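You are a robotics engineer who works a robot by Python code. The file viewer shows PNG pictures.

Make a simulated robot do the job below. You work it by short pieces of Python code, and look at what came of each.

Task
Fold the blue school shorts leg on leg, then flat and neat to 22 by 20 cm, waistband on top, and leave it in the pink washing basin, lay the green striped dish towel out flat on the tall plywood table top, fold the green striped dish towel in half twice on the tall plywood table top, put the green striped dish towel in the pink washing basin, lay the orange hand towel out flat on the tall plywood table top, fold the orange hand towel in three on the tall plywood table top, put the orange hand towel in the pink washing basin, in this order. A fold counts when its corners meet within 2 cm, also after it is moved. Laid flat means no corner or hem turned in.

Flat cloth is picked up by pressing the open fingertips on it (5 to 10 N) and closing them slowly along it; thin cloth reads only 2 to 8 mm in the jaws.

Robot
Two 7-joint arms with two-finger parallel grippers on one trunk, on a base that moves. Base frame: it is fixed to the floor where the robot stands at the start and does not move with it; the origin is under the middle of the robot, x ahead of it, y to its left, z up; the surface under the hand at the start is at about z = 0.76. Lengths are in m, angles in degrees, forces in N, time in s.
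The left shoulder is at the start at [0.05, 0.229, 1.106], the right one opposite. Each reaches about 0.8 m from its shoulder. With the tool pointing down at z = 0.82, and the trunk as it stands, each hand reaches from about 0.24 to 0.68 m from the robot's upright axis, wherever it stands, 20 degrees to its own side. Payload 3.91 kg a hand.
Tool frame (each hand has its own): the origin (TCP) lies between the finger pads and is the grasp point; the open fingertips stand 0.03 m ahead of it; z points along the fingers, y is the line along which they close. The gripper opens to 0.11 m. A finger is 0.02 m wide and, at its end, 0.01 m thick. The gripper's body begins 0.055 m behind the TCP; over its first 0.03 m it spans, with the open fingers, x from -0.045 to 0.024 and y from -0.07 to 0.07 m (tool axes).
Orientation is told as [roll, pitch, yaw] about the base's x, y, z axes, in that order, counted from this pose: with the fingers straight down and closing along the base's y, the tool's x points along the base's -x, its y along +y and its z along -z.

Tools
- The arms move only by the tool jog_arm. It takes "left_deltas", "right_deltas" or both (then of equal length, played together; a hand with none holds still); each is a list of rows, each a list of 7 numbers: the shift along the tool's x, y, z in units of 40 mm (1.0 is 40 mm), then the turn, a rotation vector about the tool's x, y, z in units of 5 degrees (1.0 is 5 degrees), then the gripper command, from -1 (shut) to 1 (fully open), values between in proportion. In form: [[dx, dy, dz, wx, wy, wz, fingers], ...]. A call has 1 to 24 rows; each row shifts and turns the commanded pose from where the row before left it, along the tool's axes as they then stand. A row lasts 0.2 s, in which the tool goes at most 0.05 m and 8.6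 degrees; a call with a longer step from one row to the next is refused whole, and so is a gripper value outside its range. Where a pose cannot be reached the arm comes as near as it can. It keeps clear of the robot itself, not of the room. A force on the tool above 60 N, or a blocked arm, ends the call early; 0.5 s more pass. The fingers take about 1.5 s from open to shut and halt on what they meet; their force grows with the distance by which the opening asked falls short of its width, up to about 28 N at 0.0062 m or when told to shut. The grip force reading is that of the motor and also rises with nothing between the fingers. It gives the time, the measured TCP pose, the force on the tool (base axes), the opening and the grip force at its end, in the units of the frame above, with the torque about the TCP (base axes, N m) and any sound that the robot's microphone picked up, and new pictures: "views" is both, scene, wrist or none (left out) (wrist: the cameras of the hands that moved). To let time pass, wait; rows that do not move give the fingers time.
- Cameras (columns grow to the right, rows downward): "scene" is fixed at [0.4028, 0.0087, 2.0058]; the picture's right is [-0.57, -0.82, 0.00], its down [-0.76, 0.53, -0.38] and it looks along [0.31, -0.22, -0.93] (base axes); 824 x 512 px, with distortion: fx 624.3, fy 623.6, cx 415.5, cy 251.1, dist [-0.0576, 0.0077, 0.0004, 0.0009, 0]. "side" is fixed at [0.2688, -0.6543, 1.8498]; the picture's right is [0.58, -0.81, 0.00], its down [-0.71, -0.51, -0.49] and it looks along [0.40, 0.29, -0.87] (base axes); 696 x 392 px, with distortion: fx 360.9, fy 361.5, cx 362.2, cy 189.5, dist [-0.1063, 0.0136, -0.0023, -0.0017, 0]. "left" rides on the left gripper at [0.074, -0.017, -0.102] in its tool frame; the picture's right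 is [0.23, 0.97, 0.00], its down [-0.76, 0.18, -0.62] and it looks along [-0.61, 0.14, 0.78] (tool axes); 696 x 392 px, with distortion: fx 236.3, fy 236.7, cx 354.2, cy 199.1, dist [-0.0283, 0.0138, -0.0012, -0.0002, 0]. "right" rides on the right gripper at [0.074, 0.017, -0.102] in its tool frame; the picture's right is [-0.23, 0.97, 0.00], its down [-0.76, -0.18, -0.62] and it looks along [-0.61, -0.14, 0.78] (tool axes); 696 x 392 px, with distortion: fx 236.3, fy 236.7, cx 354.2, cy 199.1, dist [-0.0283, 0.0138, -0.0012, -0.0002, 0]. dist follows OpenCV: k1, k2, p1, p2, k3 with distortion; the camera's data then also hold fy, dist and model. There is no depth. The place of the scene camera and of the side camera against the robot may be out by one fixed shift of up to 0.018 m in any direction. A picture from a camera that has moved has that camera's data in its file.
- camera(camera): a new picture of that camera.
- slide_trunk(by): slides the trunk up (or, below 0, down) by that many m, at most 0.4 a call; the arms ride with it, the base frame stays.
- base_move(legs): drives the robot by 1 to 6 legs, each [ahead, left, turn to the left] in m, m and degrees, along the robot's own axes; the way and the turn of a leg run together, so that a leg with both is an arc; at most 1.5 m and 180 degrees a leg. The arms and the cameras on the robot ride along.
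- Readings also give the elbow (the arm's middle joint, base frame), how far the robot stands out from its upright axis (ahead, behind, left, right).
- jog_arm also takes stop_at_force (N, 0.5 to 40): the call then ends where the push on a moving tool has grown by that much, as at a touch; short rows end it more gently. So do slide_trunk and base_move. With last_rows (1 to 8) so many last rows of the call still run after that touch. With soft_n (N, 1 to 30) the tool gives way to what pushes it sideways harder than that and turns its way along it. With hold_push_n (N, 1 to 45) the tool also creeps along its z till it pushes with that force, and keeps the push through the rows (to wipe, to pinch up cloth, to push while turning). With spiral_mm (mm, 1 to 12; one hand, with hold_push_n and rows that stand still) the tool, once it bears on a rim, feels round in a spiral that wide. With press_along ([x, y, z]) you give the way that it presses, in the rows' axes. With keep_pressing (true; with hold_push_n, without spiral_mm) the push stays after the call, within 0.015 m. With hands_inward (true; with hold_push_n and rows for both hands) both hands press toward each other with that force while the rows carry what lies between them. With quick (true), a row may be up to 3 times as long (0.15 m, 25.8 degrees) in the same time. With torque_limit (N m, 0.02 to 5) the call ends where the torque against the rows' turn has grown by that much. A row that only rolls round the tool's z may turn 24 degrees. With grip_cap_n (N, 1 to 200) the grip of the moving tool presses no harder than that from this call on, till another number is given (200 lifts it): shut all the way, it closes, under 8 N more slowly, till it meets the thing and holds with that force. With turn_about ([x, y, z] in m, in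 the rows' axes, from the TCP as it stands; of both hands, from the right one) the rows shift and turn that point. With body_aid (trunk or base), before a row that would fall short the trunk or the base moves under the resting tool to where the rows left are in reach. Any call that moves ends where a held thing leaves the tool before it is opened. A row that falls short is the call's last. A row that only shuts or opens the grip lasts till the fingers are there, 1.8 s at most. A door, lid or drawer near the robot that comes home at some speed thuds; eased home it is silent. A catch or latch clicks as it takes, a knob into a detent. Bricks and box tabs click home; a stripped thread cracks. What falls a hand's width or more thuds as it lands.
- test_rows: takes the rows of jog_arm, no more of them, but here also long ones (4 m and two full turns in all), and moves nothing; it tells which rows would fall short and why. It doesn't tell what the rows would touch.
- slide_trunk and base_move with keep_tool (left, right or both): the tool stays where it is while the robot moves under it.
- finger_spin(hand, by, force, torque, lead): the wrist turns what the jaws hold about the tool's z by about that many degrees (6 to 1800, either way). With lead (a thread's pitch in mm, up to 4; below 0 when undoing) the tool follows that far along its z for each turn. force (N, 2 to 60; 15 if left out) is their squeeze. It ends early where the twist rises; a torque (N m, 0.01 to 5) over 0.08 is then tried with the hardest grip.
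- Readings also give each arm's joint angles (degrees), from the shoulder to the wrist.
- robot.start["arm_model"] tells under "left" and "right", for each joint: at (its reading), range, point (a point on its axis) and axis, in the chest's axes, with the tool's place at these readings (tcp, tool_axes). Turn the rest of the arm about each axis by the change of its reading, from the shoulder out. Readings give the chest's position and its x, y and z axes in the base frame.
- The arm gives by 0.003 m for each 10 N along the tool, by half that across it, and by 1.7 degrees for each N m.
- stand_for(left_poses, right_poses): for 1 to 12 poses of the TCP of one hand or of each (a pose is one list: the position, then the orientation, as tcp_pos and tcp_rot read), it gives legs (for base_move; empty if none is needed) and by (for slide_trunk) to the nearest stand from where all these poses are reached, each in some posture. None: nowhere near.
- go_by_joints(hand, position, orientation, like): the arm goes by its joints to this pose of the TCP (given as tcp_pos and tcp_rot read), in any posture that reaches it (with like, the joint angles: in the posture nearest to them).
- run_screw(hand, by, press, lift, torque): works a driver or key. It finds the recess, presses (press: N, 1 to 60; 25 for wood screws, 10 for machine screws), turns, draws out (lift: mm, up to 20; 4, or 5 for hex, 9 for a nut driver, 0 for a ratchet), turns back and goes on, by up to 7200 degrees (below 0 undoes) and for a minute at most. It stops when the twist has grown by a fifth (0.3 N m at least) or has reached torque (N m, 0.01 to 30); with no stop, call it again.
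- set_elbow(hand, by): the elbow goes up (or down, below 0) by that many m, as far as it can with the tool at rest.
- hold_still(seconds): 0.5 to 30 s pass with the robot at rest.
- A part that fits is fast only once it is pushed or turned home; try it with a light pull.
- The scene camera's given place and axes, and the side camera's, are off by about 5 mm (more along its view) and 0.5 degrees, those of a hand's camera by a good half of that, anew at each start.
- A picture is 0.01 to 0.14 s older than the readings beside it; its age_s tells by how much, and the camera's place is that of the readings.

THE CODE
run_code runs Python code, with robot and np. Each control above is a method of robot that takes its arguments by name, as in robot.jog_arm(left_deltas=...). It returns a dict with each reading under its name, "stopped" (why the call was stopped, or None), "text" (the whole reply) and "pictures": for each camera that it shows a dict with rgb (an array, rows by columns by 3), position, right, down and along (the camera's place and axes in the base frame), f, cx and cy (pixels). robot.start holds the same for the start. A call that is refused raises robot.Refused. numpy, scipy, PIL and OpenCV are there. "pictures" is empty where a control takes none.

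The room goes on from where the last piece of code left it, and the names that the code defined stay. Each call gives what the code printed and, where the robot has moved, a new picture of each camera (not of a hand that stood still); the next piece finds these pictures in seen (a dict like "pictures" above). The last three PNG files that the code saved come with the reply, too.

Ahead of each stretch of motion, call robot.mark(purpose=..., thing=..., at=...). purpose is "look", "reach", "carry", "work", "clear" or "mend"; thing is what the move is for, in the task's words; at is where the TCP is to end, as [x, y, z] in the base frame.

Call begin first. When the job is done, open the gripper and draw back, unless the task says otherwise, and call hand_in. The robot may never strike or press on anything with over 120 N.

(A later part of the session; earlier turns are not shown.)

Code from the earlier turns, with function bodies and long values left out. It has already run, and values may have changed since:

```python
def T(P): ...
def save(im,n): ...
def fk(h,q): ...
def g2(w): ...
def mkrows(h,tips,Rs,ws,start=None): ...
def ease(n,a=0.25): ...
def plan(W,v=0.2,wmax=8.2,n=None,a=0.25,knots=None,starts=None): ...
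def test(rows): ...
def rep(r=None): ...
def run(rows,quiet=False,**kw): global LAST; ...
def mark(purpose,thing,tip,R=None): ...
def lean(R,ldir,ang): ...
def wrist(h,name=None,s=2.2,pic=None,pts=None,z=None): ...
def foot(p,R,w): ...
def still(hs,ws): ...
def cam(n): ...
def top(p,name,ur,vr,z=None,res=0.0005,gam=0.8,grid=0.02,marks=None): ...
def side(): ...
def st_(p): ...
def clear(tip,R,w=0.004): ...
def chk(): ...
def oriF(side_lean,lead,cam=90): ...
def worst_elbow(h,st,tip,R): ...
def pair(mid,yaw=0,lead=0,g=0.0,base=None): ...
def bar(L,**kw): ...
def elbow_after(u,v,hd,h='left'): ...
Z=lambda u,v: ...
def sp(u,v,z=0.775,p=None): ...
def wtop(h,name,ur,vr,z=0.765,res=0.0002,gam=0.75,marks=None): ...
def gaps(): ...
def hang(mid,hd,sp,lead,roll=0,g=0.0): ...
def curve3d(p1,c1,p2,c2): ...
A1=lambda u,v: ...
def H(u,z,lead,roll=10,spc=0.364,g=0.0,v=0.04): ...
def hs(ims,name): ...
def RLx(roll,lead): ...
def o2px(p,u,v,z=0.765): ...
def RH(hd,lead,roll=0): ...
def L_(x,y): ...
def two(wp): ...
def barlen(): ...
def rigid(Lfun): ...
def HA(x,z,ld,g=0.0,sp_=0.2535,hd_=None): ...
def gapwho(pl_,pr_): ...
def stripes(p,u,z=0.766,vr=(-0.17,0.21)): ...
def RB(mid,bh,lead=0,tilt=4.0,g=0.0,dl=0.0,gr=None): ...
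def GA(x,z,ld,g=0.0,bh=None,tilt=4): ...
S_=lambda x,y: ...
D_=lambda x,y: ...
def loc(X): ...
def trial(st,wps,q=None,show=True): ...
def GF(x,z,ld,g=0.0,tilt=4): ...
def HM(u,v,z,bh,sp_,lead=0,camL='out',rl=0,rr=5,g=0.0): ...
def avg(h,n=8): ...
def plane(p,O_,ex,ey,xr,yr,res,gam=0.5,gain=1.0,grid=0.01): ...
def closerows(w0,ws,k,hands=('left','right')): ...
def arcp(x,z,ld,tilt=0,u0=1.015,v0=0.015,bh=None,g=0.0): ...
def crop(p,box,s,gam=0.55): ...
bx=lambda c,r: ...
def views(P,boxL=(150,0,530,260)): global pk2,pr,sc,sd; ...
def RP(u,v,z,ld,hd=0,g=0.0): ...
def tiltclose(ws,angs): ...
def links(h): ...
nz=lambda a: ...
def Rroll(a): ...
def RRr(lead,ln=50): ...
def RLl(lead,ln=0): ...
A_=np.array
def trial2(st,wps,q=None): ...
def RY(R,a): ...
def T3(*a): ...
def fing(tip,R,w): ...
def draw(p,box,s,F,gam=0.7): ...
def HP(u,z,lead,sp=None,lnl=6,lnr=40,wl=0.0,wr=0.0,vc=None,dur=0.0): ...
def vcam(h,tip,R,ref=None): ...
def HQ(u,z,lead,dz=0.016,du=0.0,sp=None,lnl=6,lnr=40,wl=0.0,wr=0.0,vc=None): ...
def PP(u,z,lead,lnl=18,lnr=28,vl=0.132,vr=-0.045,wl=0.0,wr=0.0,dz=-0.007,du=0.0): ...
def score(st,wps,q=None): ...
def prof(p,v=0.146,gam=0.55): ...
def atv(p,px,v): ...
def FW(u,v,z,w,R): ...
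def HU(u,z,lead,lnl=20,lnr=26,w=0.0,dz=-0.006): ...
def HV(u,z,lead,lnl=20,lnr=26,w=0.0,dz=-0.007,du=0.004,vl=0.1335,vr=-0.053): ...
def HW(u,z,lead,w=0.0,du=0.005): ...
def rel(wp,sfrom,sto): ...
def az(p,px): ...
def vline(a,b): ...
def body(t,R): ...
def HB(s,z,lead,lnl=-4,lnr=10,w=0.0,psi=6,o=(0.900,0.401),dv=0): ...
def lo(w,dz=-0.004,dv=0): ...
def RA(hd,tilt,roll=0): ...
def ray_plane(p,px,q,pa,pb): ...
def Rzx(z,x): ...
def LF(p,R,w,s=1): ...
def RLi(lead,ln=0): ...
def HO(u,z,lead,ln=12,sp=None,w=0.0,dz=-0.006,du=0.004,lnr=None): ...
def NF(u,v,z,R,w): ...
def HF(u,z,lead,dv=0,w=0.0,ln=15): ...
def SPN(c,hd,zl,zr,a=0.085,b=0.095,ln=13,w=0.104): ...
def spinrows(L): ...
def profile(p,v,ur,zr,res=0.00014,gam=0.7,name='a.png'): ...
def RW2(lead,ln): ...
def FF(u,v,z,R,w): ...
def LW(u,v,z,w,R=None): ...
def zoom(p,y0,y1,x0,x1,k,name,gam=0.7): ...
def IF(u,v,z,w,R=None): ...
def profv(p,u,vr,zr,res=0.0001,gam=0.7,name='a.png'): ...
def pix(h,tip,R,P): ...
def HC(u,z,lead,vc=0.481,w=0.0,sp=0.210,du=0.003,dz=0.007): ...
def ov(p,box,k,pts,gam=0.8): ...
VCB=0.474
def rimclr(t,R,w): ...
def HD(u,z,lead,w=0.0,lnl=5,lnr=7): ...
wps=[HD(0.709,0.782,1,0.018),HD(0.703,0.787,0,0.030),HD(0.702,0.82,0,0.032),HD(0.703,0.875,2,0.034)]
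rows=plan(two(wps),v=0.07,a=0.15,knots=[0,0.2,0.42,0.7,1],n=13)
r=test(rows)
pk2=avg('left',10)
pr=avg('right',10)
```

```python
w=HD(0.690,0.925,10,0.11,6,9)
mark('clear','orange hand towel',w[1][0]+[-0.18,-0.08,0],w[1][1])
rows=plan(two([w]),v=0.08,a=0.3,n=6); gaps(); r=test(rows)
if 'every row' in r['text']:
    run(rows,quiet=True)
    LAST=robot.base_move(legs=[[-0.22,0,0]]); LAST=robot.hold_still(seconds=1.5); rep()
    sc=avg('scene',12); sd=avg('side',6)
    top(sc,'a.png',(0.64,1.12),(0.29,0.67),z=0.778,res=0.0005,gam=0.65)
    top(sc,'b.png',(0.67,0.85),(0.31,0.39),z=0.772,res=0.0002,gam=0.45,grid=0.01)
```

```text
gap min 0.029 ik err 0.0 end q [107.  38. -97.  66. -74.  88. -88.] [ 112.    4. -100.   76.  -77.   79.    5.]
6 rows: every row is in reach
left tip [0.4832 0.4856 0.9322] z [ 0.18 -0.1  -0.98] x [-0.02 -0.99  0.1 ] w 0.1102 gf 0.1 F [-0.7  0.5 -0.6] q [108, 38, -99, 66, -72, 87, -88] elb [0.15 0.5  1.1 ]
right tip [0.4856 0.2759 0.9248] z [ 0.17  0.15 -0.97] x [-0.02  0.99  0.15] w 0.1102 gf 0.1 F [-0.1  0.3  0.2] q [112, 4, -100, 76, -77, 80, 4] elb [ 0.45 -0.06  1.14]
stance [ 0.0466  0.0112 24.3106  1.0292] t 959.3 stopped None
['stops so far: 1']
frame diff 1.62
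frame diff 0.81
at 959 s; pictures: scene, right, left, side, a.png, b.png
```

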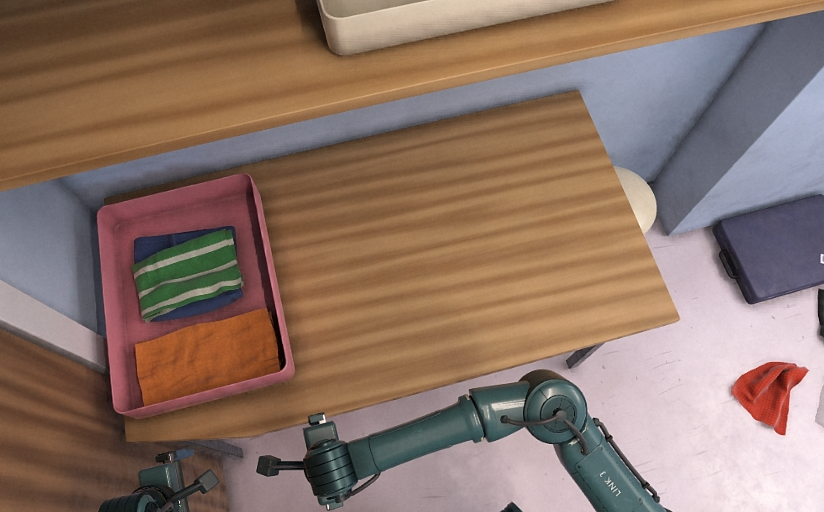

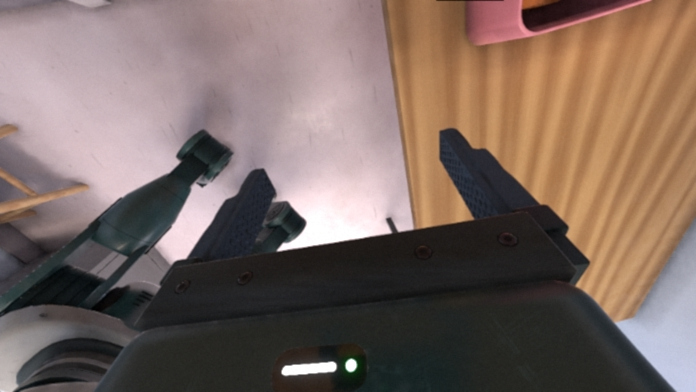

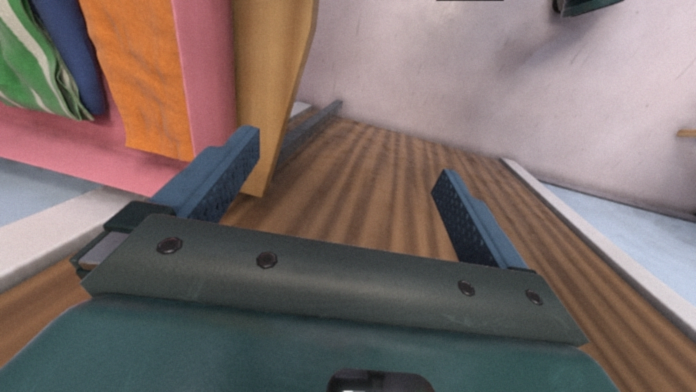

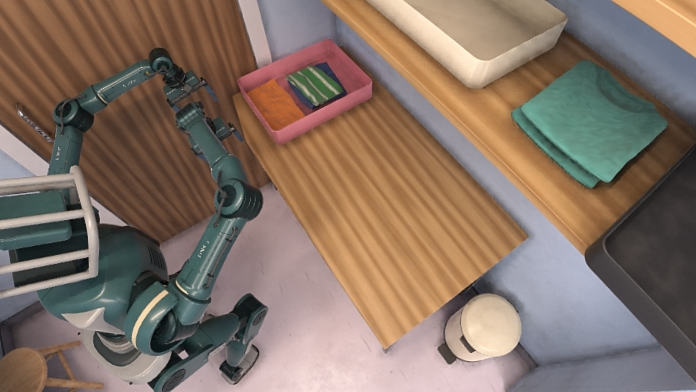

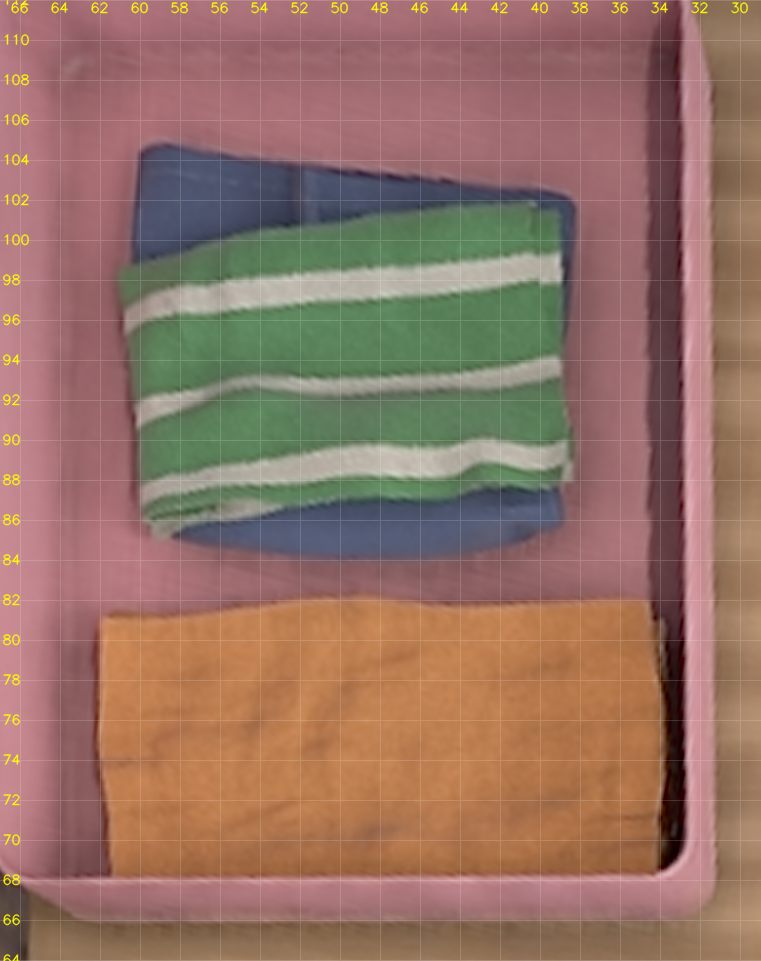

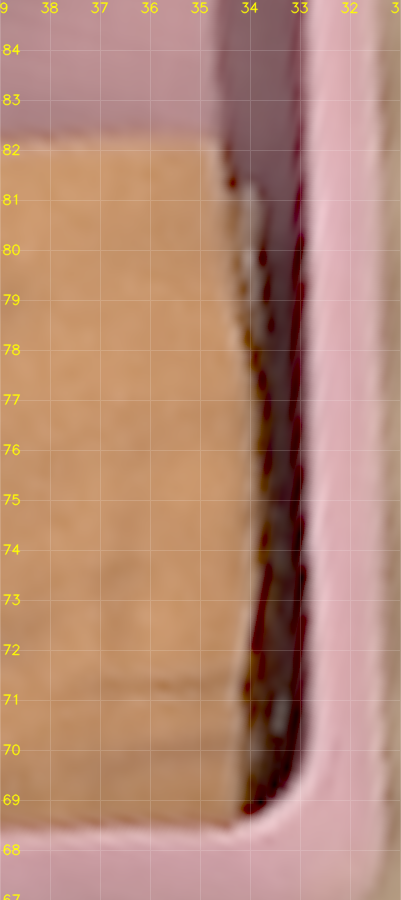

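```python
S0=robot.start['pictures']
save(np.vstack([np.asarray(S0['scene']['rgb'],np.uint8),np.clip(sc['rgb'],0,255).astype(np.uint8)]),'a.png')
save(np.vstack([np.asarray(S0['side']['rgb'],np.uint8),np.clip(sd['rgb'],0,255).astype(np.uint8)]),'b.png')
```

```text
at 959 s; pictures: a.png, b.png
```

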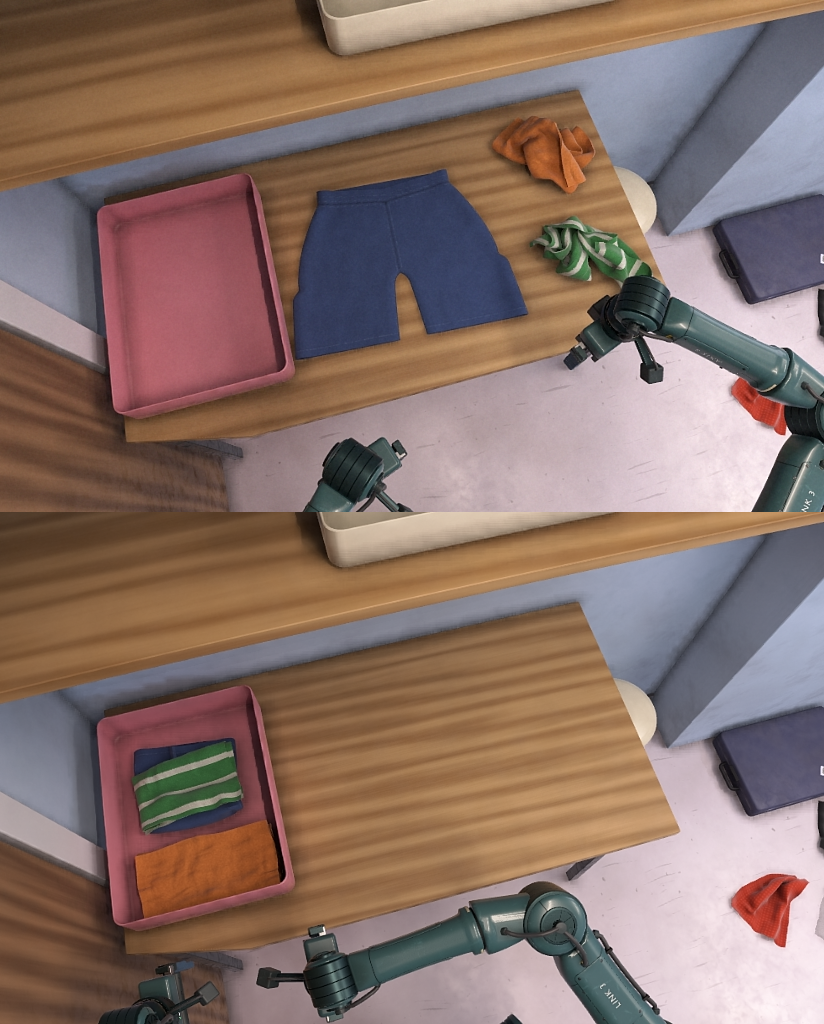

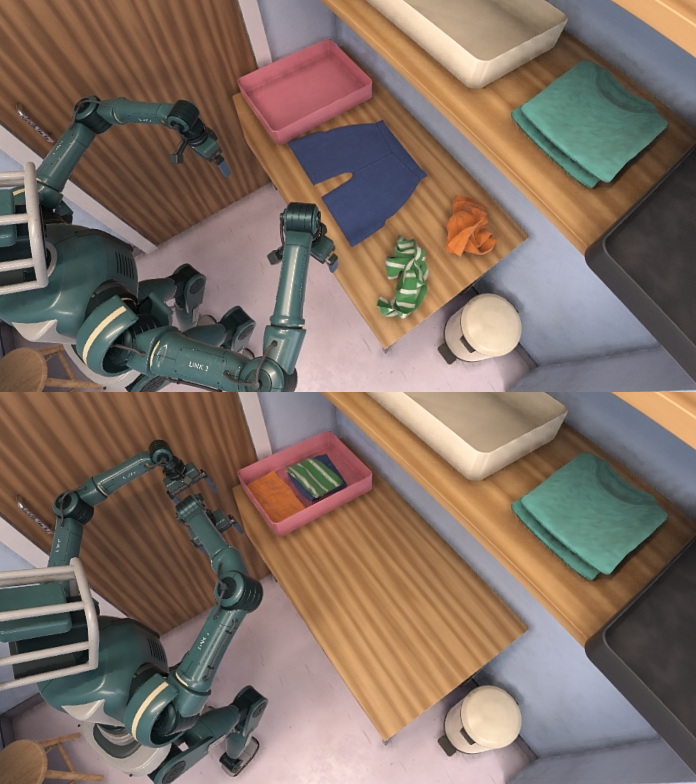

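Request:
hand_in()

```text
Handed in.
```

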